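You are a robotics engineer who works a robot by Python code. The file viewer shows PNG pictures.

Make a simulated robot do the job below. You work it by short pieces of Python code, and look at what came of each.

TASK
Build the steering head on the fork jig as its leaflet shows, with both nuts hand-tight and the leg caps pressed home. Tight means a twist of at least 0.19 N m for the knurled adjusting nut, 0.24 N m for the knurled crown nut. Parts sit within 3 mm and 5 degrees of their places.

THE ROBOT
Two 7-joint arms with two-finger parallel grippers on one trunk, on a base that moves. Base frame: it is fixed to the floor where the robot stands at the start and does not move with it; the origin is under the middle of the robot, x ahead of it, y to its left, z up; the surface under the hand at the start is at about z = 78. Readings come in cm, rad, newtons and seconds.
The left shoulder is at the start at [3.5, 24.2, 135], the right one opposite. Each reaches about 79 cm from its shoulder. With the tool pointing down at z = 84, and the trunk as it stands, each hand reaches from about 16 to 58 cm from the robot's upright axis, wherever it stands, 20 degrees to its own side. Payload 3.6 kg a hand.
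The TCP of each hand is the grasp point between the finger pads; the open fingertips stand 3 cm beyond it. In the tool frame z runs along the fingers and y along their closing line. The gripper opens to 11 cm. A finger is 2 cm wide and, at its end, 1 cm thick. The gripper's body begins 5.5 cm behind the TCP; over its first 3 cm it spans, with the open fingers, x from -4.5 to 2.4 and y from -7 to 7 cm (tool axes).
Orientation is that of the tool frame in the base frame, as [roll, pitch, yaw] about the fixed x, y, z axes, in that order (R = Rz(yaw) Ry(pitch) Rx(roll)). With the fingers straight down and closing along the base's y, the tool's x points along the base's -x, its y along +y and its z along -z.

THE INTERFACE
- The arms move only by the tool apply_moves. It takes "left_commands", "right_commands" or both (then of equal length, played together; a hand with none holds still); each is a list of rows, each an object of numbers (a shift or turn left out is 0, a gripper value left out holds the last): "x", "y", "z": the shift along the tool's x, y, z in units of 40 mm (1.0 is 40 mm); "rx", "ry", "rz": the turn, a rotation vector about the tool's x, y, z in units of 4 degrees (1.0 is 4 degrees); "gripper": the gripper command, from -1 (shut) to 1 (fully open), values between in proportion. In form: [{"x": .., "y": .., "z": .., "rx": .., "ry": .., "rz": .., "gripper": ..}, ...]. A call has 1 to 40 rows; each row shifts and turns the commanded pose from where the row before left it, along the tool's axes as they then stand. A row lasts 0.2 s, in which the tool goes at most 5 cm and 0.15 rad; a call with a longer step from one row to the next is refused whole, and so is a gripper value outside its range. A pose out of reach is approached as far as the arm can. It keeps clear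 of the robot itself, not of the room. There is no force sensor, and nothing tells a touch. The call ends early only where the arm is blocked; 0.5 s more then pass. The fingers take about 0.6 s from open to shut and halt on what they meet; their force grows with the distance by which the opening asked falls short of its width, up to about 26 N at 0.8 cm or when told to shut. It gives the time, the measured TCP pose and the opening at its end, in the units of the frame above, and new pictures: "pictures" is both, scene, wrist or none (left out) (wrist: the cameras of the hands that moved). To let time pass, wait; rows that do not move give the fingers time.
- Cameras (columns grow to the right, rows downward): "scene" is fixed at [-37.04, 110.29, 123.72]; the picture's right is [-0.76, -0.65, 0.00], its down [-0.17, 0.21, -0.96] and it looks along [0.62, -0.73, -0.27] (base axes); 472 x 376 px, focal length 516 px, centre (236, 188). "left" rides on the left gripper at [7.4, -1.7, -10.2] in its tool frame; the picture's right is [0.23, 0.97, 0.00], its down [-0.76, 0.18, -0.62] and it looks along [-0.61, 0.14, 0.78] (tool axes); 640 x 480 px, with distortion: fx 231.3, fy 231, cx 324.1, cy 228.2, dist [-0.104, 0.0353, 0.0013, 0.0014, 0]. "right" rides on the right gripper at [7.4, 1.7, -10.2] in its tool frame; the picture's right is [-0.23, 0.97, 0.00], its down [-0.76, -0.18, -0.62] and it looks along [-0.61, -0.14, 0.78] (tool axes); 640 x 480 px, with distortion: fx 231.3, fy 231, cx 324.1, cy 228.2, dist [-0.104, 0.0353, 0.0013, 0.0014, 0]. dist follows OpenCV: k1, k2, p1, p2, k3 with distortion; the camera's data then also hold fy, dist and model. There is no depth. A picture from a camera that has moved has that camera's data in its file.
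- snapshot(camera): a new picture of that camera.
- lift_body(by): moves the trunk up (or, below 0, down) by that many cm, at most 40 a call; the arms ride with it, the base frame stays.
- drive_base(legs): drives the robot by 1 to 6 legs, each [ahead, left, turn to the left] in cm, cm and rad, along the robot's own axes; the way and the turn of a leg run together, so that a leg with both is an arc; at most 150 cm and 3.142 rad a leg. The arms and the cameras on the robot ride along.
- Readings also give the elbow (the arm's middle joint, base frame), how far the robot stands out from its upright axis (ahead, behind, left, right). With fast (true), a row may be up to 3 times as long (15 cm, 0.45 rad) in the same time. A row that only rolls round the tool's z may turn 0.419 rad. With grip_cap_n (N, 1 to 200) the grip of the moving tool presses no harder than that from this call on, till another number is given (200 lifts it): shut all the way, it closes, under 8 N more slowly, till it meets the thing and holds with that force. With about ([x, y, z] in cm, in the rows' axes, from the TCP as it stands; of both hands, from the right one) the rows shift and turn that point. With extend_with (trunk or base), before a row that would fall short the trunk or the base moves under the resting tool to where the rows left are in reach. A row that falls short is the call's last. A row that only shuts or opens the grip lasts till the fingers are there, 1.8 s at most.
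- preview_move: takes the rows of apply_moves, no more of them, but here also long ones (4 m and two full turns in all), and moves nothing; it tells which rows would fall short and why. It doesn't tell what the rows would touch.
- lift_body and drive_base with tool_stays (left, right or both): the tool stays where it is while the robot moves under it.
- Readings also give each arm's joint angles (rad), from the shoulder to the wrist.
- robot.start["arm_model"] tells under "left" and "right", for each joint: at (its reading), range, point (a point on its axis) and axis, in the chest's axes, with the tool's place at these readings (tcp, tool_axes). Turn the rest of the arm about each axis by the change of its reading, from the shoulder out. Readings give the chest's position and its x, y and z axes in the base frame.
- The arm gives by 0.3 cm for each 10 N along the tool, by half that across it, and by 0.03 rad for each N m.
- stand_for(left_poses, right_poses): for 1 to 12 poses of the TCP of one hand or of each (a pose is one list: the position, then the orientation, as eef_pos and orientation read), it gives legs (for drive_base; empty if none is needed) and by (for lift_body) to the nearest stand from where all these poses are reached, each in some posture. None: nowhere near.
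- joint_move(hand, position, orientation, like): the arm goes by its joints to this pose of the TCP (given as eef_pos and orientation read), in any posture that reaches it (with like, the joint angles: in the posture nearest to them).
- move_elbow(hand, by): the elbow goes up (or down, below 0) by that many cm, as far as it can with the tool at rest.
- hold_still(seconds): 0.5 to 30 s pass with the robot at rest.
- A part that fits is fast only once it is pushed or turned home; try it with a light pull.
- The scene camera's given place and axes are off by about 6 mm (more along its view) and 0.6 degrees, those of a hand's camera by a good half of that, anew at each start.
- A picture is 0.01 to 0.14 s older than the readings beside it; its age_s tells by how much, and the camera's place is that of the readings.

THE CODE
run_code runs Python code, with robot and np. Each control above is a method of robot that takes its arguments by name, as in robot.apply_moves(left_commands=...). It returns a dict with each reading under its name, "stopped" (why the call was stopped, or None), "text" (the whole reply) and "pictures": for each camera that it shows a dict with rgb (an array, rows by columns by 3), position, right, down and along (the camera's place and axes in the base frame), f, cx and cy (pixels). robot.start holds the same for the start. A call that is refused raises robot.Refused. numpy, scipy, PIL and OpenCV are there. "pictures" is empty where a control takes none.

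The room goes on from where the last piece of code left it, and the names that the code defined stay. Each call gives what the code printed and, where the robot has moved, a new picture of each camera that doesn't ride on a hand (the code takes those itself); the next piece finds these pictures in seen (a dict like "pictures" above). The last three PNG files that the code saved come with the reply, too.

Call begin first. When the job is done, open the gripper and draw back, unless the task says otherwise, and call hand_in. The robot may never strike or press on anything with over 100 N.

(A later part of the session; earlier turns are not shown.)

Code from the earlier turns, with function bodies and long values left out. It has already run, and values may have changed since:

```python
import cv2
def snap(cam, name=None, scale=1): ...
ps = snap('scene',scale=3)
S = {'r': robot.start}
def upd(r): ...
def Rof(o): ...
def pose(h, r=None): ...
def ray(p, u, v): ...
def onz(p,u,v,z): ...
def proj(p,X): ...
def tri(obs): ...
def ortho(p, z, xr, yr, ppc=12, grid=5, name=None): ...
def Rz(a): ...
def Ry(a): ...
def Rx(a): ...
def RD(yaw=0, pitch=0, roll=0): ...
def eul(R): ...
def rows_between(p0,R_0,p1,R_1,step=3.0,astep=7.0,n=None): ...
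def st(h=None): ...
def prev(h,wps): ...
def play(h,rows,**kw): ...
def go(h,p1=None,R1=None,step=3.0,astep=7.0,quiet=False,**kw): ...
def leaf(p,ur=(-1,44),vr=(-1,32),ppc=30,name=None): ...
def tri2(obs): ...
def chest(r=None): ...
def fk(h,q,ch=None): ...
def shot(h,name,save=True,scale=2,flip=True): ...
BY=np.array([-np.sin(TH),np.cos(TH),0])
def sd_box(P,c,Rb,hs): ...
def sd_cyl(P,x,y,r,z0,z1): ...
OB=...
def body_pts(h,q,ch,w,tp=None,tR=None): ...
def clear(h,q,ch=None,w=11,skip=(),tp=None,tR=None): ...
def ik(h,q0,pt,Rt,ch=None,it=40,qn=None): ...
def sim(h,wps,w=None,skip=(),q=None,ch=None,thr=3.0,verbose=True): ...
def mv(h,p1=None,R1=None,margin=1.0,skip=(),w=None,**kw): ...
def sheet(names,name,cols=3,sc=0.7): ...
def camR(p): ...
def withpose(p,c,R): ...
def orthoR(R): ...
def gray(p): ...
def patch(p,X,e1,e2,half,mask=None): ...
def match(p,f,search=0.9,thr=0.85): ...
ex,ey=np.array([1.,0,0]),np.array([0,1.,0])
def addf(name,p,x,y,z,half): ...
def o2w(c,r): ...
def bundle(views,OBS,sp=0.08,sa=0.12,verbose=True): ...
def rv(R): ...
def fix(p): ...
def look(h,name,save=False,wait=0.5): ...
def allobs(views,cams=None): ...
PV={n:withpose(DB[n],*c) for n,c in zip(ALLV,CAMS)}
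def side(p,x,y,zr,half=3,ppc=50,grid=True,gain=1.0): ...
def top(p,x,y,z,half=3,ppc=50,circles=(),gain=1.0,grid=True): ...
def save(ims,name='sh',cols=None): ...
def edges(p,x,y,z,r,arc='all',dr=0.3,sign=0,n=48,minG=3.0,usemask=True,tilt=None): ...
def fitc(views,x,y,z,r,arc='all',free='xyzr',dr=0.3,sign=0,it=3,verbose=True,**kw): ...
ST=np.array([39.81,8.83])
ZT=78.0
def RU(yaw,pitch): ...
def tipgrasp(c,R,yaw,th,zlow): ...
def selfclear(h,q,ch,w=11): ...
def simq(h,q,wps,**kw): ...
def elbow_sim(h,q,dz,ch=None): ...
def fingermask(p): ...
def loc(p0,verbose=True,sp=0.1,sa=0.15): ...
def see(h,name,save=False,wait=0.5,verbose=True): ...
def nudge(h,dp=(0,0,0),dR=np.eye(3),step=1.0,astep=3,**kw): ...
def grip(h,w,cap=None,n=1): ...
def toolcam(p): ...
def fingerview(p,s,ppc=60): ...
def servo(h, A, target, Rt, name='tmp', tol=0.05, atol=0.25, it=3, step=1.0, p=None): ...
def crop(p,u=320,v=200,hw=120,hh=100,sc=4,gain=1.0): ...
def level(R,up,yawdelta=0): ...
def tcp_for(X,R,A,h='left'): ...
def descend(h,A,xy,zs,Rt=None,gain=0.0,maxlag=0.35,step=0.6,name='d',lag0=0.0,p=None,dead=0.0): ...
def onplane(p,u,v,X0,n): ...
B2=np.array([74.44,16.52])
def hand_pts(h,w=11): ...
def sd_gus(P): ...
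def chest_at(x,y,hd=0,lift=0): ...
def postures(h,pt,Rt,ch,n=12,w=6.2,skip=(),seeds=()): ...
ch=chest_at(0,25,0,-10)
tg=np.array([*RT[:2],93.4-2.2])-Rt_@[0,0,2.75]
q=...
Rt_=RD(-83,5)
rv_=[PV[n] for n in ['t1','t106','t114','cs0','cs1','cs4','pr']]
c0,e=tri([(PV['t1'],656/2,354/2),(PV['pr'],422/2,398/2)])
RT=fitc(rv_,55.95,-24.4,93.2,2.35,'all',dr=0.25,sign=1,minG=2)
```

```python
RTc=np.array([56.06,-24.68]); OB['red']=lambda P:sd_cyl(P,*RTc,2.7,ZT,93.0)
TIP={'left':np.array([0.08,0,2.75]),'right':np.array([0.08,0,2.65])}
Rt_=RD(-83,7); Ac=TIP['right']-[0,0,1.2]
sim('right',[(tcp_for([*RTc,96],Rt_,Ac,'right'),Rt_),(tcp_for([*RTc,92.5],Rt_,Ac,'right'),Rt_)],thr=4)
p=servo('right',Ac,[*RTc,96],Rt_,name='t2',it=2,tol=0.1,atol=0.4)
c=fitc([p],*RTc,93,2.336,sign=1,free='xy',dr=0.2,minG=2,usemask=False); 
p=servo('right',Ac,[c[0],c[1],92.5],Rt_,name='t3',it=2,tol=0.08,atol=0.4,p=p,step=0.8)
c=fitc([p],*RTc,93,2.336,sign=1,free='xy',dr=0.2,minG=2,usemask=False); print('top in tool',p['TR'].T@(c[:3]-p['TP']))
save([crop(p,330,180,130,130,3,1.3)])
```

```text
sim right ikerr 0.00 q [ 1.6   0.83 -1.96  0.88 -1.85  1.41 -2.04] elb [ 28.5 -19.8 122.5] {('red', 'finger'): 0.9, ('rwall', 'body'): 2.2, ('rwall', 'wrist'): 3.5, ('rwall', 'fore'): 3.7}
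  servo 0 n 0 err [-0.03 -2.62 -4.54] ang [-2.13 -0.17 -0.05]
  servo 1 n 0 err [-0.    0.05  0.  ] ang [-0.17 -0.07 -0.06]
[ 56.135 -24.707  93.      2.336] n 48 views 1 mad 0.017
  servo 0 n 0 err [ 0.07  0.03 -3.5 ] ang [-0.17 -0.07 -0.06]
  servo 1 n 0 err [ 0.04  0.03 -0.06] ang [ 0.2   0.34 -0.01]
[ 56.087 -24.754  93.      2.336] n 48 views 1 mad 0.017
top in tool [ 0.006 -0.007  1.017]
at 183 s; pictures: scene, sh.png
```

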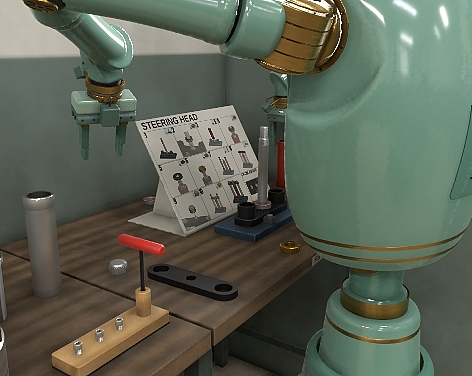

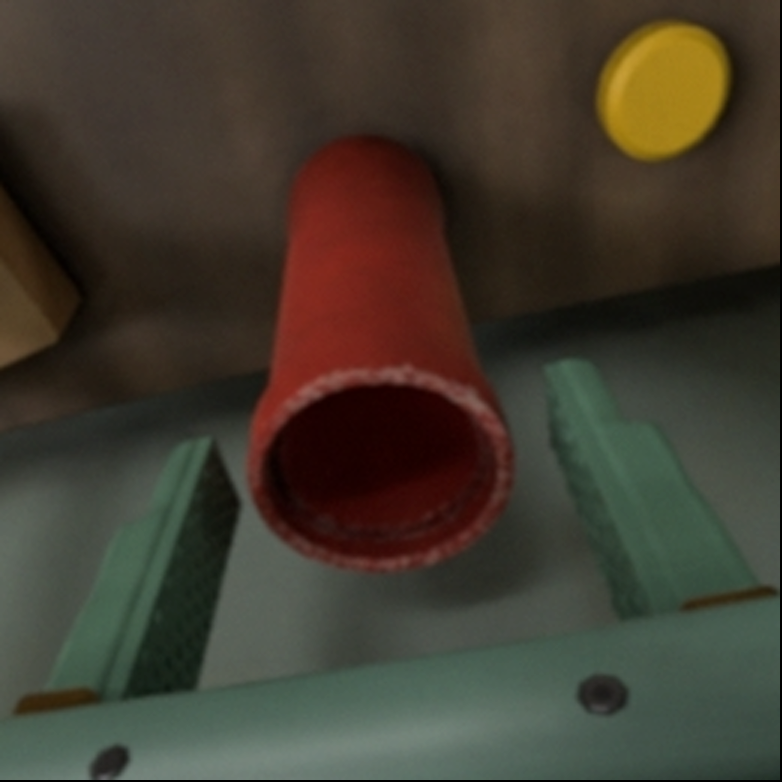

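```python
grip('right',0,cap=8,n=2); grip('right',0,cap=200,n=2)
p=see('right','t4'); c=fitc([p],*RTc,93,2.336,sign=1,free='xy',dr=0.2,minG=2,usemask=False)
cb=fitc([p],*c[:2],78.05,2.68,'near',free='xy',dr=0.4,minG=1,usemask=False)
HOLD=dict(c=p['TR'].T@(c[:3]-p['TP']),up=p['TR'][2].copy()); HOLD['b']=HOLD['c']-15*HOLD['up']; print(HOLD)
nudge('right',(0,0.5,3),step=0.7); p2=see('right','t5')
def ring(p,C,n,r,col=(0,255,0),im=None,sc=1,off=(0,0)):
    e1=np.cross(n,[0.3,0.9,0.1]); e1/=np.linalg.norm(e1); e2=np.cross(n,e1); t=np.radians(np.arange(0,360,10))[:,None]
    for u in proj(p,np.array(C)+r*(np.cos(t)*e1+np.sin(t)*e2)): cv2.circle(im,tuple(np.round((u-off+0.5)*sc-0.5).astype(int).tolist()),1,col,-1)
    return im
ims=[]
for pp in (p,p2):
    im=crop(pp,330,160,80,110,4,1.3); q=toolcam(pp); ring(q,HOLD['c'],HOLD['up'],2.7,im=im,sc=4,off=(250,50)); ring(q,HOLD['b'],HOLD['up'],2.7,im=im,sc=4,off=(250,50)); ims.append(im)
save(ims)
```

```text
right width 5.46 at [ 56.16 -24.58  94.16]
right width 5.5 at [ 56.   -24.47  94.12]
  loc n 0 d [0. 0. 0. 0. 0. 0.] tool [ 56.089 -24.654  94.037] read-true [-0.09  0.17  0.08] [0.04 0.05 0.08]
[ 56.131 -24.736  93.      2.336] n 48 views 1 mad 0.028
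[ 56.076 -24.78   78.05    2.68 ] n 24 views 1 mad 0.020
{'c': array([0.045, 0.033, 1.04 ]), 'up': array([-0.126, -0.002, -0.992]), 'b': array([ 1.928,  0.059, 15.921])}
  loc n 0 d [0. 0. 0. 0. 0. 0.] tool [ 55.994 -24.131  96.982] read-true [-0.04  0.15  0.14] [-0.03  0.16  0.05]
at 189 s; pictures: scene, sh.png
```

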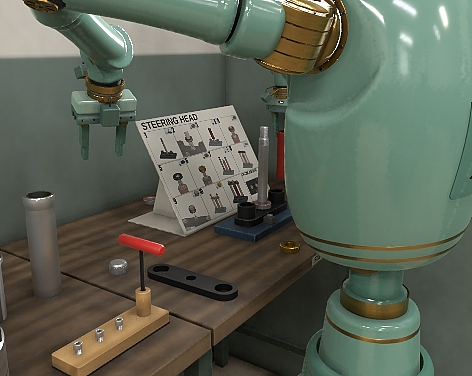

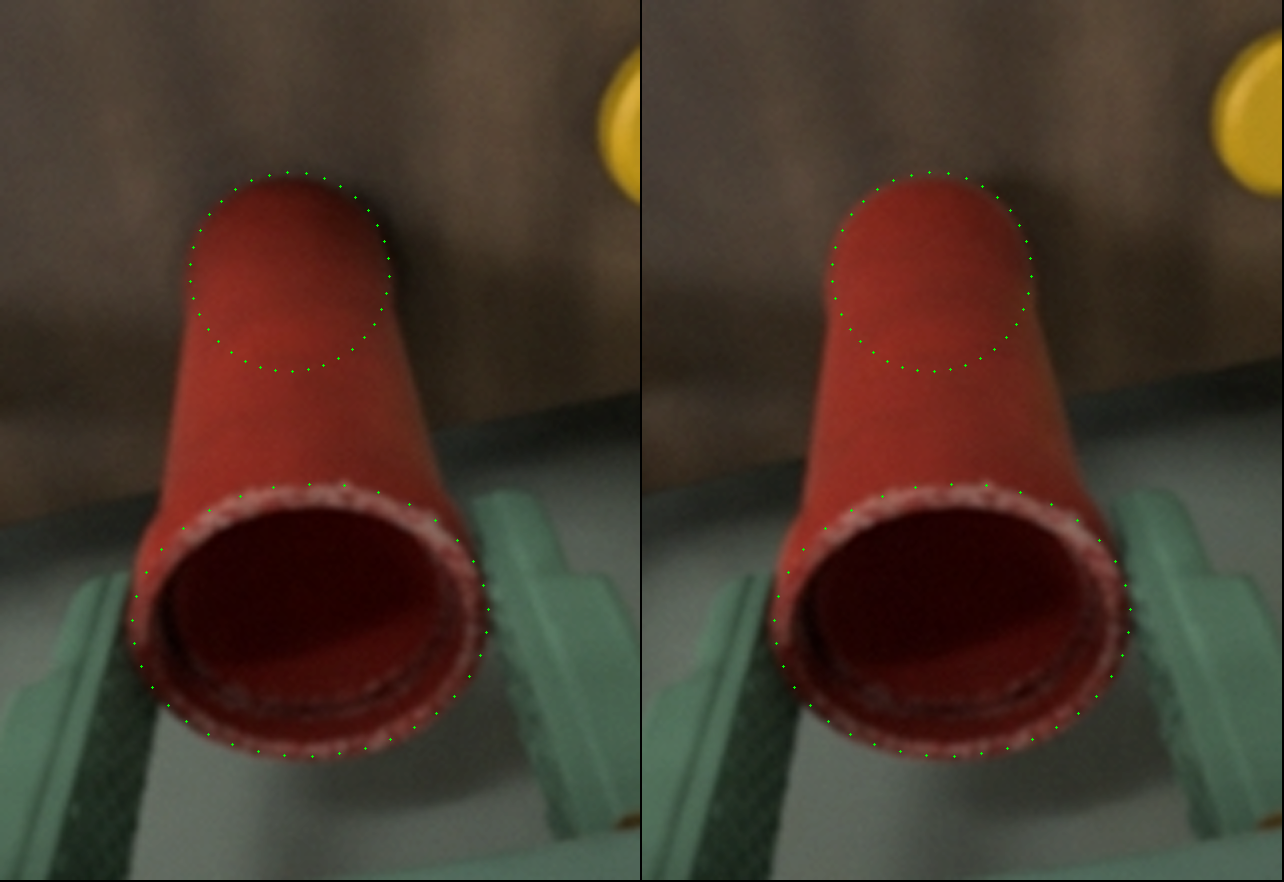

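```python
del OB['red']
Rp=level(RD(-83,7),HOLD['up'])
for X in [(55.5,-22,92),(53,-17,106.5),(46,-3,106.5),(*ST,106)]:
    mv('right',tcp_for(X,Rp,HOLD['b'],'right'),Rp,step=2.5)
sim('left',[((36,36,100),RD(-100,10)),((33,22,90),RD(-55,45))],thr=5)
p=servo('right',HOLD['b'],[*ST,104.6],Rp,name='t6',it=2,tol=0.1)
def heldview(pp,rs,box=(330,160,80,110),sc=4,gain=1.3,extra=()):
    im=crop(pp,*box,sc,gain); off=(max(box[0]-box[2],0),max(box[1]-box[3],0)); q=toolcam(pp)
    for C,r in rs: ring(q,C,HOLD['up'],r,im=im,sc=sc,off=off)
    for C,r in extra: ring(pp,C,np.array([0,0,1.]),r,col=(0,255,255),im=im,sc=sc,off=off)
    return im
save([heldview(p,[(HOLD['c'],2.7),(HOLD['b'],2.7)],box=(330,130,100,130),extra=[([*ST,83.55],2.35)])])
```

```text
right at [ 55.34 -21.87 108.12] err [-0.053  0.022 -0.001] aerr [-0.07  0.04 -0.02] elb [25.94, -21.35, 130.11] w 5.5
right at [ 52.92 -16.96 122.72] err [ 0.027 -0.068  0.099] aerr [-0.07  0.04 -0.02] elb [24.31, -20.37, 137.5] w 5.5
right at [ 45.66  -2.77 122.45] err [-0.233  0.122 -0.171] aerr [ 0.25 -0.22 -0.15] elb [23.96, -20.16, 137.9] w 5.5
right at [ 39.65   8.87 122.22] err [-0.053 -0.068  0.099] aerr [-0.03  0.16  0.37] elb [28.21, -15.37, 139.15] w 5.5
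sim left ikerr 0.00 q [ 1.21  0.44 -1.95  2.15  0.45 -1.13  1.53] elb [ 31.3  60.3 111.2] {('sock', 'finger'): 4.9}
  servo 0 n 64 err [-0.09  0.07 -1.49] ang [ 0.05  0.04 -0.35]
  servo 1 n 64 err [-0.12 -0.03 -0.01] ang [-0.01  0.04  0.18]
  servo 2 n 64 err [ 0.    0.05 -0.03] ang [-0.    0.07  0.17]
at 199 s; pictures: scene, sh.png
```

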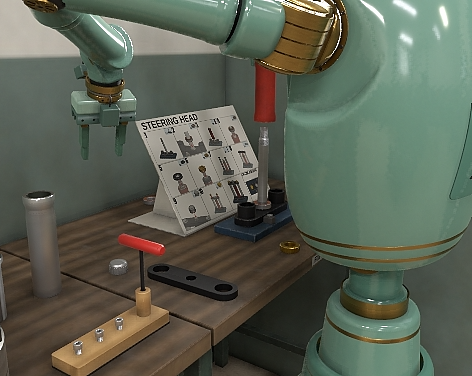

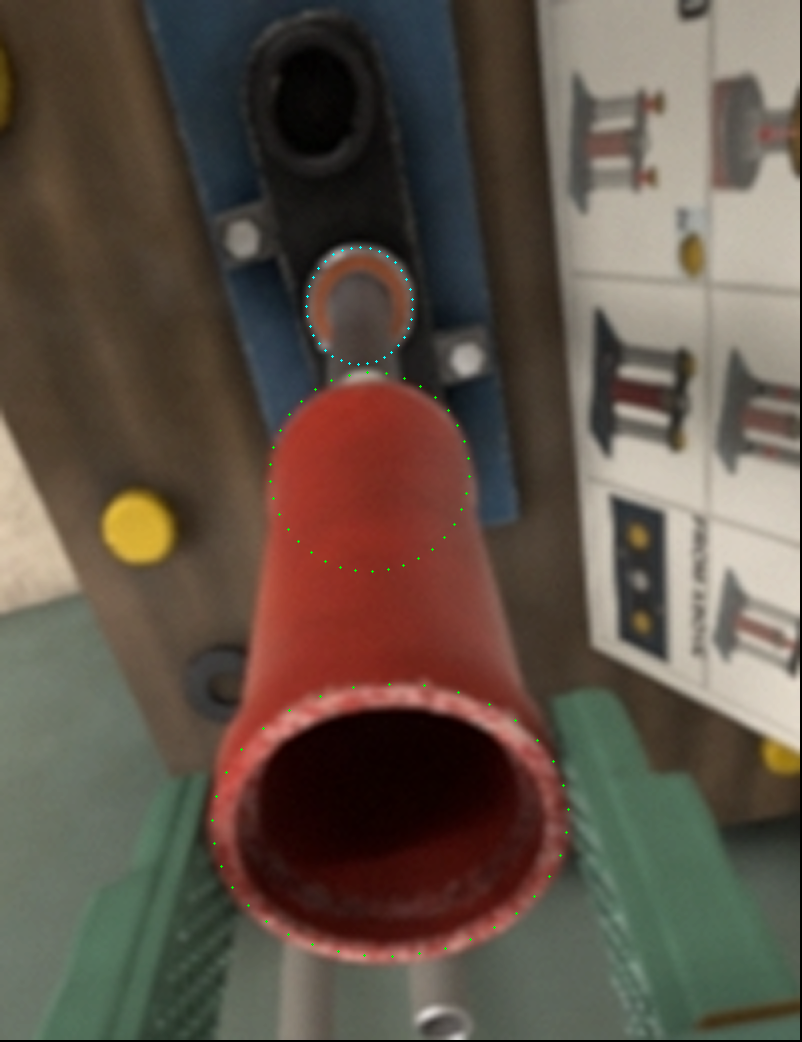

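```python
p,lag=descend('right',HOLD['b'],ST,[102,98,94,90,87,85.2],Rp,p=p,step=1.0,gain=0.7)
mv('left',(36,36,100),RD(-100,10),astep=8); mv('left',(33,23,90),RD(-55,45),astep=8)
pL=see('left','ob1'); p=see('right','t7',wait=0)
b=p['TP']+p['TR']@HOLD['b']; print('nominal bottom',b,'top',p['TP']+p['TR']@HOLD['c'])
cb=fitc([p],*b[:2],b[2]+0.05,2.72,'near',free='xy',dr=0.4,minG=1,usemask=False)
save([heldview(p,[(HOLD['c'],2.7),(HOLD['b'],2.7)],box=(330,130,100,130),sc=3,extra=[([*ST,83.55],2.35)]),side(pL,*ST,(80,93),half=4,ppc=60,gain=1.5)])
```

```text
z 102.00 lag 0.00 xy err [0.05 0.  ] n 64 w 5.5 [-0.01 -0.04 -0.17]
  z 98.00 lag -0.03 xy err [ 0.08 -0.01] n 58 w 5.5 [-0.02 -0.06 -0.19]
  z 94.00 lag -0.03 xy err [-0.14 -0.05] n 52 w 5.5 [ 0.01 -0.04 -0.18]
  z 90.00 lag 0.09 xy err [-0.05  0.03] n 45 w 5.5 [ 0.02 -0.03 -0.17]
  z 87.00 lag 0.04 xy err [0.09 0.09] n 39 w 5.5 [ 0.02 -0.02 -0.17]
  z 85.20 lag 0.01 xy err [-0.04 -0.05] n 35 w 5.5 [-0.   -0.01 -0.19]
left at [35.87 35.98 99.91] err [-0.13 -0.02 -0.09] aerr [-0.2   0.   -0.18] elb [32.25, 63.68, 133.87] w 5.73
left at [33.12 23.11 90.03] err [0.12 0.11 0.03] aerr [ 0.2  -0.14  0.3 ] elb [30.52, 61.44, 110.53] w 5.73
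  loc n 25 d [-0.11 -0.01 -0.08 -0.07 -0.    0.04] tool [33.261 23.073 90.13 ] read-true [-0.12  0.04 -0.1 ] [ 0.01  0.02 -0.07]
  loc n 36 d [ 0.1   0.18 -0.05 -0.03 -0.05  0.04] tool [ 39.725   8.854 101.239] read-true [-0.12 -0.07  0.21] [0.11 0.01 0.01]
nominal bottom [39.769  8.77  85.202] top [ 39.767   8.772 100.202]
[39.863  8.892 85.252  2.72 ] n 22 views 1 mad 0.029
at 215 s; pictures: scene, sh.png
```

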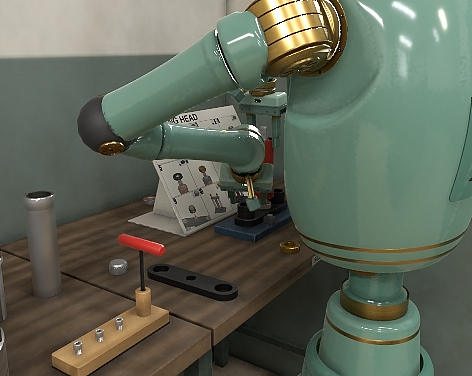

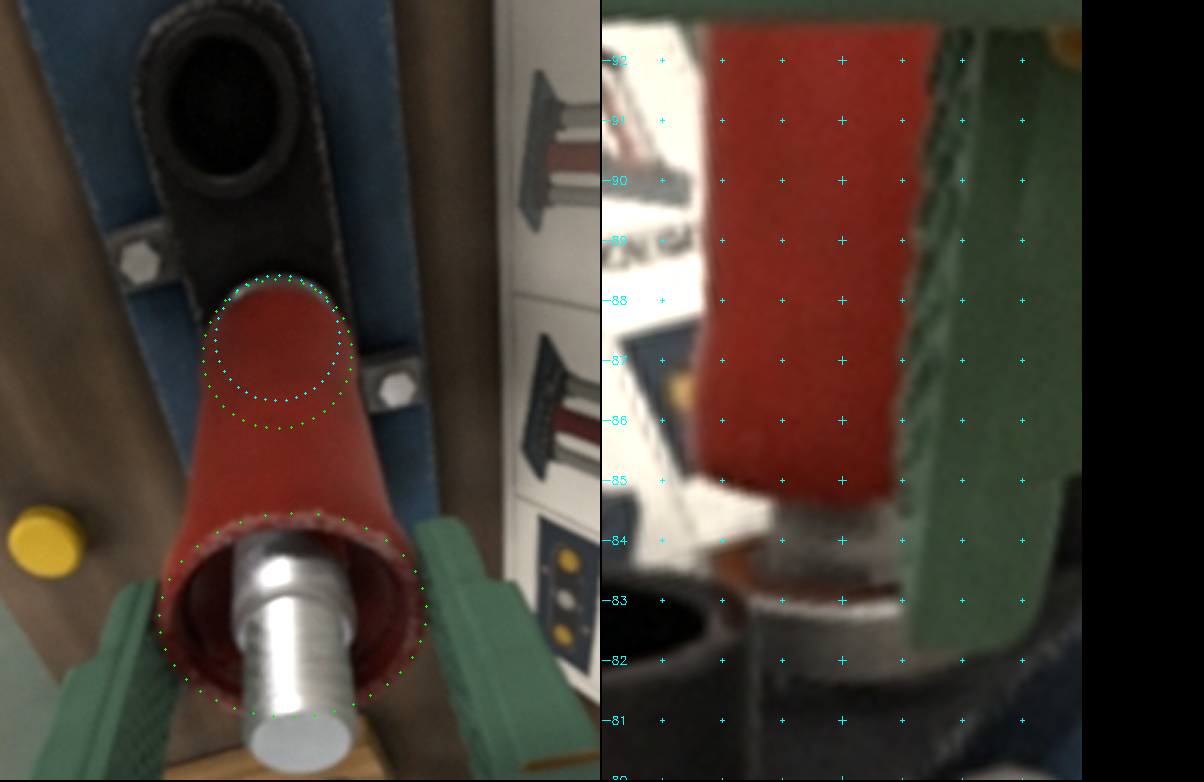

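```python
grip('left',11); pL=see('left','ob1'); p=see('right','t7',wait=0)
def chan(p,f):
    q=dict(p); a=p['rgb'].astype(np.float32); g=f(a); q['rgb']=np.repeat(g[...,None],3,2).astype(np.float32); q['mask']=fingermask(p); return q
red=lambda a:np.clip(a[...,0]-a[...,1]*0.5-a[...,2]*0.5,0,255)
def silh(p,x,y,zs,r,dr=0.6,sign=0):
    # lateral positions of the two outline edges of an upright cylinder
    d=np.array([x,y,0])-p['position']; d[2]=0; D=np.linalg.norm(d); d/=D; e=np.array([d[1],-d[0],0]); out=[]
    from scipy.ndimage import gaussian_filter1d
    for z in zs:
        ed=[]
        for s in(-1,1):
            a=s*(r+np.arange(-dr,dr,0.02)); X=np.array([x,y,z])+a[None,:,None]*e+np.linspace(-.25,.25,5)[:,None,None]*[0,0,1]
            uv=proj(p,X).astype(np.float32); pr_=cv2.remap(p['rgb'].astype(np.float32),uv[...,0],uv[...,1],cv2.INTER_CUBIC).mean(0)
            g=gaussian_filter1d(pr_,2.5,axis=0,order=1,mode='nearest'); G=np.linalg.norm(g,axis=1)*((np.sign(g.sum(1))==sign) if sign else 1); j=np.argmax(G); ed.append(a[j])
        out.append([z,(ed[0]+ed[1])/2,(ed[1]-ed[0])/2])
    return np.array(out),e
o,e=silh(chan(pL,red),*ST,[85.6,86,88,90,92],2.6,sign=-1); print(o,e)
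b=p['TP']+p['TR']@HOLD['b']; print('nominal bottom',b,'top',p['TP']+p['TR']@HOLD['c'])
cb=fitc([chan(p,red)],*b[:2],b[2]+0.05,2.72,'near',free='xy',dr=0.5,minG=1,usemask=False,sign=-1); print((cb[:2]-ST)@e[:2])
for n in ['t4','t5','t6']:
    pp=PV[n]; bb=pp['TP']+pp['TR']@HOLD['b']; print(n,fitc([chan(pp,red)],*bb[:2],bb[2]+0.05,2.72,'near',free='xy',dr=0.5,minG=1,usemask=False,sign=-1,verbose=False)[:2]-bb[:2])
save([side(pL,*ST,(80,93),half=4,ppc=60,gain=1.5)])
```

```text
left width 10.98 at [33.17 23.1  90.01]
  loc n 29 d [-0.12 -0.01 -0.1  -0.07 -0.    0.04] tool [33.277 23.06  90.09 ] read-true [-0.12  0.04 -0.09] [ 0.01 -0.   -0.03]
  loc n 36 d [ 0.09  0.18 -0.05 -0.03 -0.04  0.04] tool [ 39.73    8.854 101.242] read-true [-0.13 -0.07  0.21] [0.11 0.01 0.02]
[[85.6   0.19  2.73]
 [86.    0.13  2.79]
 [88.    0.18  2.42]
 [90.    0.16  2.42]
 [92.    0.14  2.44]] [-0.838 -0.546  0.   ]
nominal bottom [39.773  8.77  85.204] top [ 39.772   8.772 100.204]
[39.743  8.566 85.254  2.72 ] n 24 views 1 mad 0.039
0.20003114841953853
t4 [-0.095 -0.121]
t5 [-0.077 -0.08 ]
t6 [-0.004 -0.17 ]
at 216 s; pictures: scene, sh.png
```

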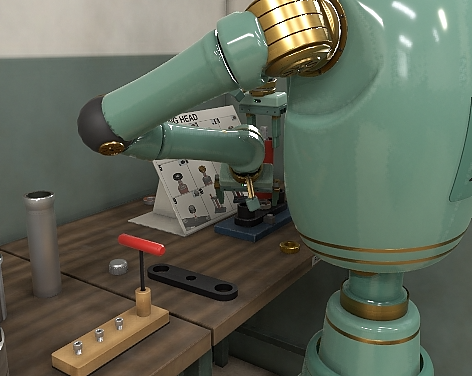

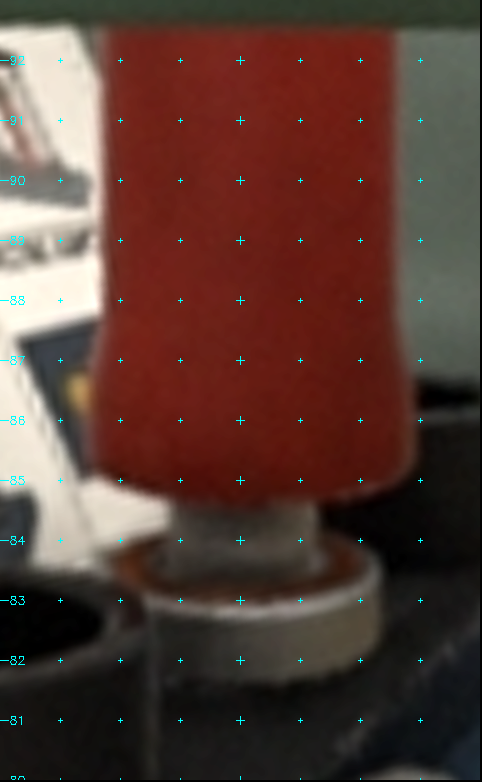

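```python
HOLD['b']=HOLD['b']+p['TR'].T@np.array([-0.02,-0.14,0]); u=HOLD['c']-HOLD['b']; HOLD['up']=u/np.linalg.norm(u)
Rp=level(p['TR'],HOLD['up'])
p=servo('right',HOLD['b'],[*ST,84.2],Rp,name='t8',it=3,tol=0.05,atol=0.3,p=p,step=0.5)
pL=see('left','ob2',wait=0); o,e=silh(chan(pL,red),*ST,[84.8,85.2,88,90,92],2.6,sign=-1); print(o)
p,lag=descend('right',HOLD['b'],ST,[83.7,83.3,82.9,82.6,82.3,82.05],Rp,p=p,step=0.3,maxlag=0.25)
pL=see('left','ob3',wait=0)
save([side(PV['ob2'],*ST,(80,93),half=4,ppc=50,gain=1.5),side(pL,*ST,(80,93),half=4,ppc=50,gain=1.5),heldview(p,[(HOLD['c'],2.7),(HOLD['b'],2.7)],box=(330,150,100,130),sc=2.5)])
```

```text
servo 0 n 36 err [ 0.06  0.2  -1.  ] ang [ 0.54 -0.07  0.  ]
  servo 1 n 32 err [-0.07  0.12  0.01] ang [ 0.16  0.29 -0.01]
  servo 2 n 32 err [ 0.02 -0.12 -0.04] ang [-0.23 -0.09 -0.01]
  servo 3 n 32 err [-0.06 -0.08  0.04] ang [-0.25 -0.12 -0.  ]
  loc n 28 d [-0.12 -0.01 -0.09 -0.07 -0.    0.04] tool [33.279 23.061 90.093] read-true [-0.11  0.04 -0.09] [ 0.01 -0.01 -0.03]
[[84.8  -0.02  2.74]
 [85.2  -0.02  2.72]
 [88.   -0.05  2.43]
 [90.   -0.05  2.45]
 [92.   -0.04  2.42]]
  z 83.70 lag 0.02 xy err [-0.06  0.05] n 31 w 5.5 [ 0.21  0.1  -0.01]
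  z 83.30 lag -0.01 xy err [-0.05  0.07] n 29 w 5.5 [ 0.22  0.1  -0.02]
  z 82.90 lag 0.05 xy err [0.02 0.07] n 30 w 5.5 [0.23 0.1  0.01]
  z 82.60 lag 0.17 xy err [ 0.03 -0.03] n 29 w 5.5 [ 0.    0.03 -0.  ]
  z 82.30 lag 0.47 xy err [ 0.04 -0.03] n 29 w 5.5 [-0.27 -0.01 -0.03]
  -> lagging, stop
  loc n 29 d [-0.11 -0.   -0.09 -0.07  0.01  0.03] tool [33.23  23.068 90.101] read-true [-0.12  0.04 -0.09] [0.01 0.02 0.04]
at 225 s; pictures: scene, sh.png
```

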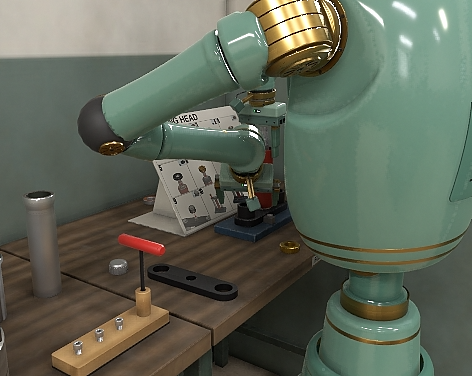

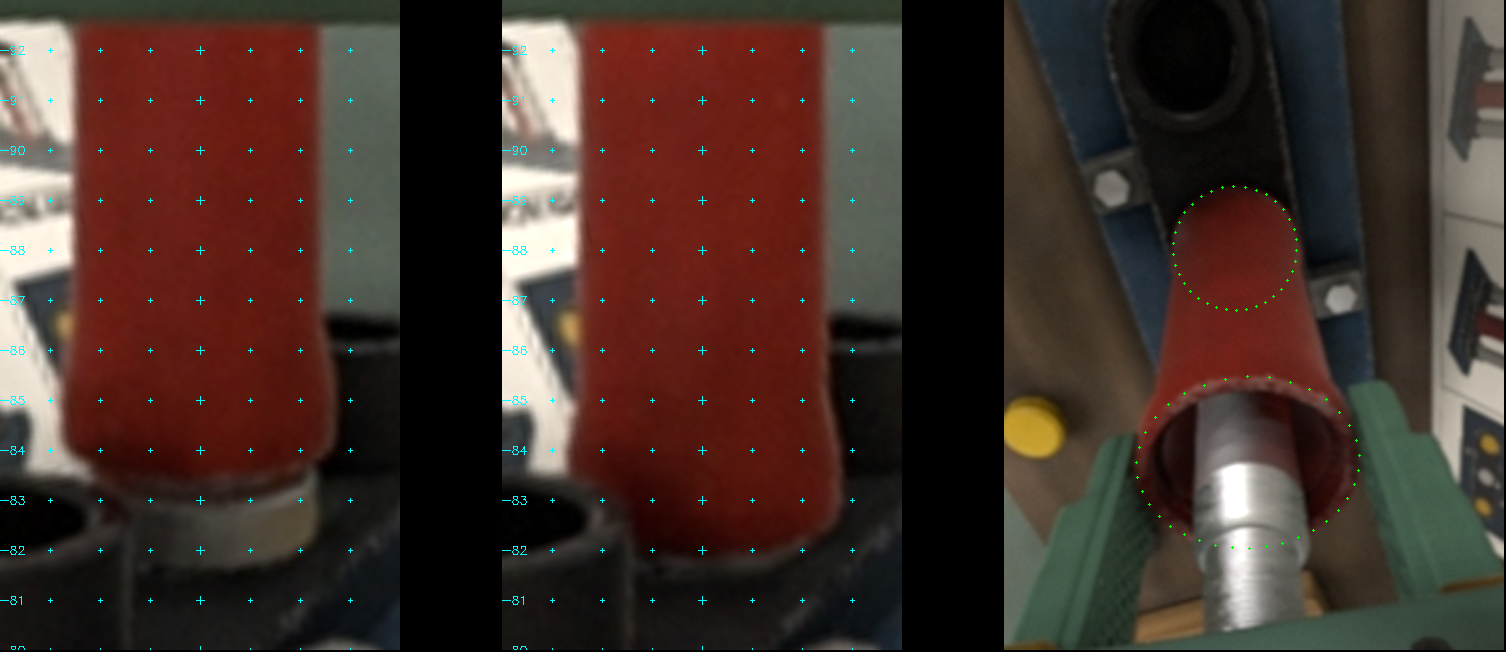

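```python
nudge('right',(0,0,0.35)); grip('right',7.5,n=2)
nudge('right',(0,0,4),step=0.8); p1=see('right','t9')
nudge('right',(0,0,8),step=1.5); p2=see('right','t10'); pL=see('left','ob4',wait=0)
o,e=silh(chan(pL,red),*ST,[83.5,86,88,90,92],2.6,sign=-1); print(o)
fitc([p1,p2],*ST,97.77,2.336,sign=1,free='xyz',dr=0.2,minG=2,usemask=False,arc=np.arange(0,200,8)-10)
save([top(p1,*ST,97.77,half=3.5,ppc=60,circles=[2.336,2.72],gain=1.4),top(p2,*ST,97.77,half=3.5,ppc=60,circles=[2.336,2.72],gain=1.4),side(pL,*ST,(80,90),half=4,ppc=42,gain=1.5)])
```

```text
right width 7.5 at [39.83  8.93 98.88]
  loc n 30 d [-0.01  0.12 -0.08 -0.04 -0.08 -0.07] tool [ 39.853   8.947 102.593] read-true [-0.1  -0.07  0.05] [-0.05  0.19  0.17]
  loc n 46 d [-0.    0.11 -0.09  0.08 -0.08 -0.07] tool [ 39.847   8.925 110.711] read-true [-0.05  0.07 -0.01] [-0.07  0.09  0.15]
  loc n 30 d [-0.13 -0.02 -0.09 -0.07 -0.02  0.06] tool [33.234 23.071 90.11 ] read-true [-0.1   0.04 -0.09] [-0.08 -0.03  0.07]
[[83.5   0.07  2.71]
 [86.   -0.06  2.56]
 [88.    0.02  2.42]
 [90.    0.02  2.44]
 [92.    0.04  2.44]]
Traceback (most recent call last):
  File "code65", line 6, in <module>
    fitc([p1,p2],*ST,97.77,2.336,sign=1,free='xyz',dr=0.2,minG=2,usemask=False,arc=np.arange(0,200,8)-10)
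    ~~~~^^^^^^^^^^^^^^^^^^^^^^^^^^^^^^^^^^^^^^^^^^^^^^^^^^^^^^^^^^^^^^^^^^^^^^^^^^^^^^^^^^^^^^^^^^^^^^^^^
  File "code34", line 30, in fitc
    E=[(p,edges(p,*par,arc=arc,dr=dr if k==0 else min(dr,0.16),sign=sign,**kw)) for p in views]; E=[(p,e) for p,e in E if len(e)>1]
          ~~~~~^^^^^^^^^^^^^^^^^^^^^^^^^^^^^^^^^^^^^^^^^^^^^^^^^^^^^^^^^^^^^^^
  File "code34", line 4, in edges
    if arc=='all': A=np.linspace(0,2*np.pi,n,endpoint=False)
       ^^^^^^^^^^
ValueError: The truth value of an array with more than one element is ambiguous. Use a.any() or a.all()
at 231 s; pictures: scene
```

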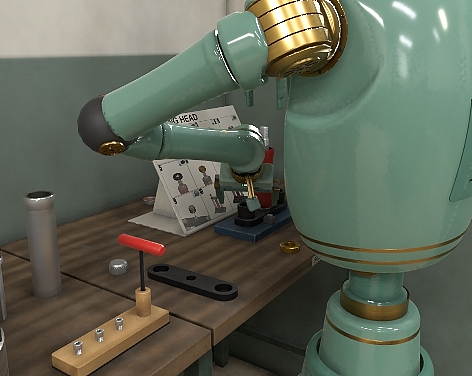

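```python
fitc([p1,p2],*ST,97.77,2.336,sign=1,free='xy',dr=0.2,minG=2,usemask=False,arc=list(range(-20,200,8)))
save([top(p1,*ST,97.77,half=3.5,ppc=60,circles=[2.336,2.72],gain=1.4),top(p2,*ST,97.77,half=3.5,ppc=60,circles=[2.336,2.72],gain=1.4),side(pL,*ST,(80,90),half=4,ppc=42,gain=1.5)])
OB['tube']=lambda P:sd_cyl(P,*ST,2.75,82,97.8)
st()
```

```text
[39.838  8.915 97.77   2.336] n 56 views 2 mad 0.030
left p [33.13 23.11 90.02] z [ 0.411 -0.575 -0.707] y [0.815 0.579 0.003] w 10.98 elb [30.75, 61.6, 110.51] q [1.196, 0.475, -1.927, 2.183, 0.469, -1.147, 1.497]
right p [ 39.8    8.99 110.7 ] z [ 0.012 -0.118 -0.993] y [ 0.993  0.122 -0.003] w 7.5 elb [30.35, -16.44, 133.08] q [2.011, 0.684, -1.796, 2.073, -1.983, 1.887, -0.946]
base [-0.13, 25.93, -0.004] chest [3.71, 25.48, 124.86] out [45.5, 29.8, 42.7, 48.4] t 231.2
at 231 s; pictures: sh.png
```

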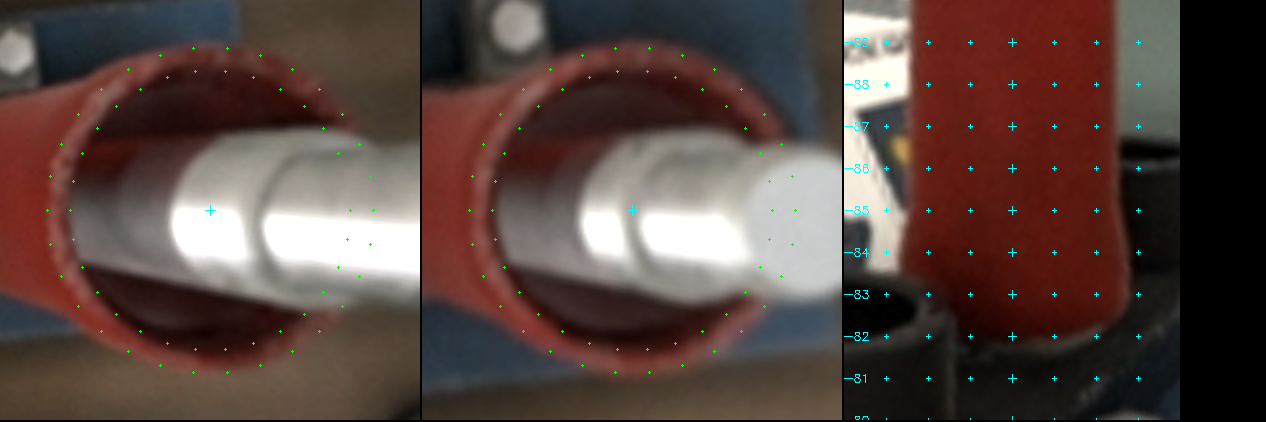

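```python
yaw2,th2=-73,55; R2=RU(yaw2,th2); g2=np.array([*B2,78.15])-R2@np.array([-1,0,3.])
f2=Rz(yaw2)@ex
for (bx,by,hd) in [(-1,30,-40),(-1,34,-40),(-2,34,-45)]:
  for rot in ([RD(0,10),RD(60,10),RD(120,-5),RU(-33,20)],[RD(-110,10),RD(-170,0),RU(-33,20)]):
    print('stand',bx,by,hd)
    q=np.array(S['r']['left_joint angles']); ch=chest()
    q,e,b=sim('left',[((34,34,102),RD(-55,25))]+[((38,52,116),R) for R in rot],q=q,ch=ch)
    ch=chest_at(bx,by,hd,-10); p_,R_,_,_=fk('left',q,ch); print('  after turn',p_)
    q,e,b=sim('left',[((56,44,112),RU(yaw2,25))],q=q,ch=ch)
    ch=chest_at(bx,by,hd,-20); p_,R_,_,_=fk('left',q,ch); q,e=ik('left',q,np.array([56,44,102.]),RU(yaw2,25),ch)
    for v in [((64,40,92),RU(yaw2,45)),(g2-BY*-16+[-1.5,0,4],R2),(g2+BY*6+[0,0,3],R2),(g2,R2)]:
        q,e,b=sim('left',[v],q=q,ch=ch,w=6.2,thr=3)
```

```text
stand -1 30 -40
sim left ikerr 11.24 q [ 2.6   1.2  -2.49  2.    2.56 -1.16  2.98] elb [ 15.1  78.1 133.7] {}
  after turn [ 49.376  23.849 114.789]
sim left ikerr 6.46 q [ 0.66  2.08 -0.77  2.06  2.41 -1.02  2.84] elb [ 32.8  70.1 137.2] {}
sim left ikerr 0.00 q [ 0.95  1.77 -1.24  1.81  2.53 -0.62  2.24] elb [ 39.1  68.5 117.8] {}
sim left ikerr 0.00 q [ 0.78  1.39 -1.09  1.4   2.81 -0.6   1.82] elb [ 44.4  62.9 109. ] {('bwall', 'body'): 2.5, ('bwall', 'finger'): 2.8}
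sim left ikerr 0.00 q [ 1.03  1.13 -1.23  1.23  2.49 -0.58  2.1 ] elb [ 47.6  55.9 105.4] {('bwall', 'body'): 1.0, ('bwall', 'finger'): 1.3, ('bwall', 'cam'): 2.5}
sim left ikerr 0.00 q [ 1.07  0.92 -1.25  1.03  2.44 -0.56  2.1 ] elb [ 48.6  50.1 102.7] {('table', 'finger'): 0.3, ('leafstrut', 'body'): 0.9, ('bwall', 'body'): 1.0, ('bwall', 'finger'): 1.3, ('leafbase', 'body'): 1.9, ('leafbase', 'finger'): 1.9, ('table', 'body'): 2.2, ('bwall', 'cam'): 2.5, ('leafstrut', 'finger'): 2.7}
stand -1 30 -40
sim left ikerr 0.01 q [ 1.85  1.29 -1.41  2.33  2.23 -1.77 -2.11] elb [ 16.7  78.8 127.2] {}
  after turn [ 45.047  25.899 116.225]
sim left ikerr 0.01 q [ 2.13  1.86 -1.78  2.07  2.25 -1.72 -2.97] elb [ 34.4  71.9 121.6] {}
sim left ikerr 8.10 q [ 2.75  2.16 -2.26  2.06  1.96 -1.64 -2.97] elb [ 33.1  68.5 100.6] {('grey', 'fore'): 1.6, ('tkey', 'elbow'): 2.5, ('tkey', 'upper'): 2.5}
sim left ikerr 8.35 q [ 0.64  1.37 -0.92  1.4  -0.73  0.62 -1.58] elb [ 44.   63.1 108.2] {('grey', 'fore'): 1.1, ('bwall', 'body'): 2.5, ('tkey', 'upper'): 2.8, ('bwall', 'finger'): 2.8, ('tkey', 'elbow'): 2.8}
sim left ikerr 0.00 q [ 0.94  1.11 -1.08  1.23 -1.08  0.62 -1.28] elb [ 47.2  56.  104.3] {('bwall', 'body'): 1.0, ('bwall', 'finger'): 1.3, ('bwall', 'cam'): 2.5, ('grey', 'elbow'): 2.8}
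sim left ikerr 0.00 q [ 1.    0.9  -1.12  1.03 -1.13  0.61 -1.28] elb [ 48.1  50.2 101.7] {('table', 'finger'): 0.3, ('leafstrut', 'body'): 0.9, ('bwall', 'body'): 1.0, ('bwall', 'finger'): 1.3, ('leafbase', 'body'): 1.9, ('leafbase', 'finger'): 1.9, ('table', 'body'): 2.2, ('bwall', 'cam'): 2.5, ('leafstrut', 'finger'): 2.7}
stand -1 34 -40
sim left ikerr 11.24 q [ 2.6   1.2  -2.49  2.    2.56 -1.16  2.98] elb [ 15.1  78.1 133.7] {}
  after turn [ 49.376  27.849 114.789]
sim left ikerr 6.64 q [ 0.48  2.04 -0.56  2.09  2.34 -0.98  2.98] elb [ 35.2  72.4 137.5] {}
sim left ikerr 0.00 q [ 0.71  1.7  -0.97  1.84  2.34 -0.57  2.43] elb [ 40.9  71.2 117.1] {}
sim left ikerr 0.00 q [ 0.71  1.3  -0.92  1.41  2.5  -0.59  2.07] elb [ 44.8  65.5 106.6] {('bwall', 'body'): 2.5, ('grey', 'fore'): 2.6, ('grey', 'elbow'): 2.8, ('bwall', 'finger'): 2.8}
sim left ikerr 0.00 q [ 0.98  1.02 -1.07  1.19  2.23 -0.61  2.31] elb [ 47.9  57.4 103.2] {('grey', 'elbow'): 1.0, ('bwall', 'body'): 1.0, ('bwall', 'finger'): 1.3, ('bwall', 'cam'): 2.5}
sim left ikerr 0.00 q [ 1.03  0.79 -1.08  0.96  2.2  -0.62  2.26] elb [ 48.3  50.8 100.8] {('table', 'finger'): 0.3, ('leafstrut', 'body'): 0.9, ('bwall', 'body'): 1.0, ('bwall', 'finger'): 1.3, ('leafbase', 'body'): 1.9, ('leafbase', 'finger'): 1.9, ('table', 'body'): 2.2, ('bwall', 'cam'): 2.5, ('leafstrut', 'finger'): 2.7, ('grey', 'elbow'): 2.8}
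stand -1 34 -40
sim left ikerr 0.01 q [ 1.85  1.29 -1.41  2.33  2.23 -1.77 -2.11] elb [ 16.7  78.8 127.2] {}
  after turn [ 45.047  29.899 116.225]
sim left ikerr 0.00 q [ 1.74  1.75 -1.48  2.09  2.19 -1.54 -2.94] elb [ 36.6  74.7 124.9] {}
sim left ikerr 5.81 q [ 2.91  2.18 -2.5   2.07  1.79 -1.52 -2.98] elb [34.6 70.5 98.8] {('grey', 'fore'): -1.0, ('grey', 'elbow'): 2.0, ('tkey', 'upper'): 2.4}
sim left ikerr 15.73 q [ 2.91  2.33 -2.5   2.05  1.63 -1.35 -2.98] elb [31.6 69.2 95. ] {('grey', 'fore'): -2.9, ('tkey', 'upper'): -1.9, ('tkey', 'elbow'): -0.6, ('bwall', 'body'): 2.5, ('grey', 'elbow'): 2.8, ('bwall', 'finger'): 2.8}
sim left ikerr 23.58 q [ 2.91  2.33 -2.5   2.1   1.65 -1.29 -2.98] elb [31.7 69.3 95.2] {('grey', 'fore'): -2.8, ('tkey', 'upper'): -2.1, ('tkey', 'elbow'): -0.8, ('bwall', 'body'): 1.0, ('bwall', 'finger'): 1.3, ('bwall', 'cam'): 2.5}
sim left ikerr 29.45 q [ 2.91  2.41 -2.5   2.13  1.64 -1.3  -2.98] elb [30.  68.4 93.4] {('tkey', 'upper'): -3.9, ('tkey', 'elbow'): -2.3, ('grey', 'fore'): -2.2, ('table', 'finger'): 0.3, ('leafstrut', 'body'): 0.9, ('bwall', 'body'): 1.0, ('bwall', 'finger'): 1.3, ('leafstrut', 'finger'): 1.4, ('leafbase', 'finger'): 1.8, ('leafbase', 'body'): 1.9, ('table', 'body'): 2.2, ('bwall', 'cam'): 2.5}
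stand -2 34 -45
sim left ikerr 11.24 q [ 2.6   1.2  -2.49  2.    2.56 -1.16  2.98] elb [ 15.1  78.1 133.7] {}
  after turn [ 47.648  23.481 114.789]
sim left ikerr 6.85 q [ 0.67  2.12 -0.81  2.09  2.38 -0.96  2.89] elb [ 34.2  71.1 138.2] {}
sim left ikerr 0.00 q [ 1.01  1.81 -1.32  1.83  2.49 -0.56  2.28] elb [ 40.3  69.6 118.3] {}
sim left ikerr 0.01 q [ 0.59  1.42 -0.93  1.41  2.82 -0.54  1.82] elb [ 45.3  64.  109.3] {('bwall', 'body'): 2.5, ('bwall', 'finger'): 2.8}
sim left ikerr 0.00 q [ 0.93  1.15 -1.09  1.22  2.41 -0.56  2.17] elb [ 48.1  56.8 104.9] {('bwall', 'body'): 1.0, ('bwall', 'finger'): 1.3, ('bwall', 'cam'): 2.5}
sim left ikerr 0.00 q [ 1.    0.93 -1.12  1.    2.35 -0.57  2.17] elb [ 48.8  50.7 102.1] {('table', 'finger'): 0.3, ('leafstrut', 'body'): 0.9, ('bwall', 'body'): 1.0, ('bwall', 'finger'): 1.3, ('leafbase', 'body'): 1.9, ('leafbase', 'finger'): 1.9, ('table', 'body'): 2.2, ('bwall', 'cam'): 2.5, ('leafstrut', 'finger'): 2.7}
stand -2 34 -45
sim left ikerr 0.01 q [ 1.85  1.29 -1.41  2.33  2.23 -1.77 -2.11] elb [ 16.7  78.8 127.2] {}
  after turn [ 43.515  25.902 116.225]
sim left ikerr 0.00 q [ 1.79  1.89 -1.51  2.09  2.21 -1.58 -2.97] elb [ 35.6  73.7 124.2] {}
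sim left ikerr 5.81 q [ 2.78  2.12 -2.33  1.99  1.91 -1.58 -2.98] elb [ 36.3  69.  101. ] {('grey', 'elbow'): 1.3, ('grey', 'fore'): 1.3}
sim left ikerr 3.79 q [-0.96  1.9   0.19  1.41  0.57  0.61 -2.45] elb [ 49.   58.6 117. ] {('grey', 'fore'): 0.5, ('grey', 'elbow'): 1.1, ('bwall', 'body'): 2.5, ('bwall', 'finger'): 2.8}
sim left ikerr 1.68 q [-1.11  2.29  0.13  1.3   1.09  0.66 -2.63] elb [ 51.6  47.4 118.4] {('bwall', 'body'): 1.0, ('bwall', 'finger'): 1.3, ('bwall', 'cam'): 2.5}
sim left ikerr 5.13 q [-1.11  2.38  0.18  1.35  1.32  0.49 -2.69] elb [ 51.6  44.4 119.1] {('table', 'finger'): 0.3, ('leafstrut', 'body'): 0.9, ('leaflet', 'fore'): 1.0, ('bwall', 'body'): 1.0, ('bwall', 'finger'): 1.3, ('leafbase', 'body'): 1.9, ('leafbase', 'finger'): 1.9, ('table', 'body'): 2.2, ('bwall', 'cam'): 2.5, ('leafstrut', 'finger'): 2.7}
at 231 s; pictures: none, as the robot has not moved
```

```python
print(tri([(ps,118/3,585/3),(PV['pl'],1107/2,478/2),(PV['a3'],1232/2,208/2)]), tri([(PV['pl'],1107/2,478/2),(PV['a1'],1217/2,350/2)]))
print('2nd',onz(PV['pl'],1163/2,420/2,92),onz(PV['pl'],1075/2,365/2,78))
def route(R2,g2,yaw2,up):
    RR=(lambda a:RU(yaw2,a)) if up else (lambda a:RD(yaw2,a))
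    return [(g2+[0,0,2.5],R2),(g2+BY*6+[0,0,3],R2),(g2+BY*12+[-1.5,0,5],R2),(g2+BY*18+[-5,0,12],RR(45)),((60,42,102),RR(35))]
out=[]
for up,th,yw in [(1,55,-73),(0,45,-65)]:
  Rr=RU(yw,th) if up else RD(yw,th); gg=np.array([*B2,78.15])-Rr@np.array([-1 if up else 1,0,3.])
  for (bx,by,hd,lf) in [(-1,26,-40,-20),(-1,30,-40,-20),(-1,26,-45,-17),(-1,30,-45,-17),(-1,28,-50,-15),(-1,32,-50,-15)]:
    ch=chest_at(bx,by,hd,lf)
    for q3 in(-0.9,-1.4,-1.9):
        q,e=ik('left',[1.0-(q3+1.1)*0.6,0.9,q3,1.0,2.2 if up else 1.6,-0.6,2.3 if up else -0.2],gg,Rr,ch,it=100)
        if e>0.05: continue
        qe,em,b=sim('left',route(Rr,gg,yw,up),q=q,ch=ch,w=6.2,verbose=False)
        arm={k:v for k,v in b.items() if k[1] in('fore','elbow','upper')}; k=min(arm,key=arm.get)
        print(up,bx,by,hd,lf,'err %.1f'%em,k,'%.1f'%arm[k],q.round(1),qe.round(1))
```

```text
(array([46.236, 65.587, 97.503]), [[1.7, 1.4], [2.2, 1.2], [-1.9, 2.1]]) (array([45.908, 64.658, 97.768]), [[0.2, -0.6], [-0.8, 0.5]])
2nd [43.481 72.926 92.   ] [44.752 79.117 78.   ]
1 -1 26 -40 -20 err 0.0 ('grey', 'elbow') 3.6 [ 0.8  0.9 -0.9  1.1  2.2 -0.7  2.2] [ 0.6  2.2 -0.9  1.9  2.8 -0.8  2.2]
1 -1 26 -40 -20 err 0.0 ('leaflet', 'fore') 4.6 [ 1.   1.  -1.2  1.1  2.5 -0.6  2. ] [ 0.8  2.1 -1.   1.9  2.7 -0.9  2.4]
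1 -1 26 -40 -20 err 0.0 ('leaflet', 'fore') 4.4 [ 1.1  1.  -1.4  1.1  2.7 -0.5  1.9] [ 1.   2.1 -1.1  1.9  2.6 -1.   2.6]
1 -1 30 -40 -20 err 0.0 ('grey', 'elbow') 1.8 [ 0.9  0.9 -0.9  1.   2.2 -0.7  2.3] [ 0.7  2.1 -0.8  2.   2.6 -0.8  2.6]
1 -1 30 -40 -20 err 0.0 ('grey', 'elbow') 3.8 [ 1.1  0.9 -1.2  1.   2.4 -0.6  2.1] [ 1.   2.  -1.   2.   2.4 -1.   2.8]
1 -1 30 -40 -20 err 0.0 ('leaflet', 'fore') 4.8 [ 1.2  0.9 -1.5  1.   2.7 -0.5  2. ] [ 1.4  1.9 -1.2  2.   2.3 -1.2  2.9]
1 -1 26 -45 -17 err 0.0 ('leaflet', 'fore') 4.2 [ 0.7  1.  -0.8  1.   2.4 -0.7  2. ] [-1.1  1.   1.4  2.   2.3 -1.5  2.9]
1 -1 26 -45 -17 err 0.0 ('leaflet', 'fore') 4.1 [ 0.8  1.  -1.   1.   2.6 -0.6  1.9] [-1.1  1.   1.4  2.   2.3 -1.5  2.9]
1 -1 26 -45 -17 err 0.0 ('leaflet', 'fore') 4.0 [ 0.9  1.1 -1.2  1.   2.7 -0.6  1.8] [-1.1  1.   1.4  2.   2.3 -1.5  2.9]
1 -1 30 -45 -17 err 0.0 ('grey', 'elbow') 4.6 [ 0.8  0.9 -0.8  1.   2.3 -0.7  2.1] [ 0.6  2.2 -1.   2.   2.8 -0.6  2.1]
1 -1 30 -45 -17 err 0.0 ('leaflet', 'fore') 4.6 [ 0.9  1.  -1.1  1.   2.5 -0.6  2. ] [ 0.6  2.2 -1.   2.   2.8 -0.6  2.2]
1 -1 30 -45 -17 err 0.0 ('leaflet', 'fore') 4.4 [ 1.   1.  -1.3  1.   2.8 -0.5  1.8] [ 0.6  2.2 -1.   2.   2.8 -0.7  2.2]
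1 -1 28 -50 -15 err 0.0 ('leaflet', 'fore') 4.1 [ 0.5  1.  -0.7  1.   2.4 -0.6  1.9] [-1.1  0.9  1.4  2.   2.2 -1.5  2.9]
1 -1 28 -50 -15 err 0.0 ('leaflet', 'fore') 4.0 [ 0.7  1.1 -0.9  1.   2.7 -0.6  1.8] [-1.1  0.9  1.4  2.   2.2 -1.4  2.9]
1 -1 28 -50 -15 err 0.0 ('leaflet', 'fore') 4.1 [ 0.6  1.  -0.8  1.   2.6 -0.6  1.9] [-1.1  0.9  1.4  2.   2.2 -1.5  2.9]
1 -1 32 -50 -15 err 0.6 ('leaflet', 'fore') 4.5 [ 0.7  0.9 -0.7  0.9  2.3 -0.6  2. ] [-1.1  1.   1.3  2.   2.1 -1.3  2.9]
1 -1 32 -50 -15 err 0.6 ('leaflet', 'fore') 4.4 [ 0.8  1.  -1.   0.9  2.6 -0.5  1.9] [-1.1  1.   1.3  2.   2.1 -1.3  2.9]
1 -1 32 -50 -15 err 0.6 ('leaflet', 'fore') 4.4 [ 0.8  1.  -1.1  0.9  2.6 -0.5  1.8] [-1.1  1.   1.3  2.   2.1 -1.3  2.9]
0 -1 26 -40 -20 err 0.0 ('leaflet', 'fore') 1.6 [ 0.9  1.  -0.9  1.2  1.7 -0.7 -0.3] [ 0.7  2.2 -0.9  2.   2.7 -0.7 -0.7]
0 -1 26 -40 -20 err 0.0 ('leaflet', 'fore') 1.4 [ 1.1  1.  -1.3  1.2  1.9 -0.6 -0.4] [ 1.   2.1 -1.1  2.   2.4 -0.9 -0.4]
0 -1 26 -40 -20 err 0.0 ('leaflet', 'fore') 1.2 [ 1.3  1.  -1.6  1.2  2.1 -0.4 -0.5] [ 1.4  2.  -1.3  2.   2.3 -1.1 -0.2]
0 -1 30 -40 -20 err 0.0 ('leaflet', 'fore') 1.8 [ 1.   0.9 -0.9  1.1  1.7 -0.8 -0.3] [ 0.8  2.1 -0.9  2.1  2.4 -0.8 -0.4]
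0 -1 30 -40 -20 err 0.0 ('leaflet', 'fore') 1.7 [ 1.1  0.9 -1.3  1.1  1.8 -0.6 -0.3] [ 1.1  2.  -1.1  2.1  2.2 -1.  -0.1]
0 -1 30 -40 -20 err 0.0 ('leaflet', 'fore') 1.5 [ 1.3  0.9 -1.7  1.1  2.  -0.4 -0.4] [ 1.5  1.9 -1.3  2.1  2.2 -1.2 -0. ]
0 -1 26 -45 -17 err 0.0 ('leaflet', 'fore') 1.2 [ 0.7  1.  -0.8  1.2  1.8 -0.6 -0.5] [ 0.7  2.3 -1.1  2.   2.8 -0.6 -1. ]
0 -1 26 -45 -17 err 0.0 ('leaflet', 'fore') 1.1 [ 1.   1.1 -1.2  1.2  2.  -0.5 -0.6] [ 0.7  2.2 -1.2  2.   2.8 -0.6 -0.9]
0 -1 26 -45 -17 err 0.0 ('leaflet', 'fore') 0.8 [ 1.2  1.1 -1.6  1.2  2.2 -0.4 -0.7] [ 1.   2.2 -1.3  2.   2.5 -0.8 -0.6]
0 -1 30 -45 -17 err 0.0 ('leaflet', 'fore') 1.5 [ 0.8  0.9 -0.9  1.1  1.7 -0.7 -0.4] [ 0.6  2.2 -1.   2.1  2.7 -0.5 -0.8]
0 -1 30 -45 -17 err 0.0 ('leaflet', 'fore') 1.4 [ 1.   1.  -1.3  1.1  1.9 -0.5 -0.4] [ 0.9  2.1 -1.1  2.1  2.4 -0.7 -0.5]
0 -1 30 -45 -17 err 0.0 ('leaflet', 'fore') 1.1 [ 1.2  1.  -1.6  1.1  2.1 -0.4 -0.6] [ 1.2  2.1 -1.3  2.1  2.2 -0.9 -0.3]
0 -1 28 -50 -15 err 0.0 ('leaflet', 'fore') 1.1 [ 0.6  1.1 -0.8  1.1  1.9 -0.6 -0.5] [ 0.7  2.3 -1.3  2.   2.8 -0.5 -1. ]
0 -1 28 -50 -15 err 0.0 ('leaflet', 'fore') 0.9 [ 0.9  1.1 -1.2  1.1  2.1 -0.4 -0.6] [ 0.7  2.3 -1.3  2.   2.8 -0.5 -1. ]
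0 -1 28 -50 -15 err 0.0 ('leaflet', 'fore') 0.6 [ 1.   1.1 -1.5  1.1  2.3 -0.3 -0.8] [ 0.7  2.3 -1.3  2.   2.8 -0.5 -1. ]
0 -1 32 -50 -15 err 0.0 ('leaflet', 'fore') 1.5 [ 0.7  1.  -0.9  1.1  1.8 -0.6 -0.4] [ 0.6  2.3 -1.1  2.1  2.8 -0.4 -1. ]
0 -1 32 -50 -15 err 0.0 ('leaflet', 'fore') 1.3 [ 0.9  1.  -1.2  1.1  2.  -0.4 -0.5] [ 0.7  2.2 -1.2  2.1  2.6 -0.4 -0.8]
0 -1 32 -50 -15 err 0.0 ('leaflet', 'fore') 1.0 [ 1.1  1.1 -1.5  1.1  2.2 -0.3 -0.6] [ 0.9  2.2 -1.3  2.1  2.3 -0.6 -0.5]
at 231 s; pictures: none, as the robot has not moved
```

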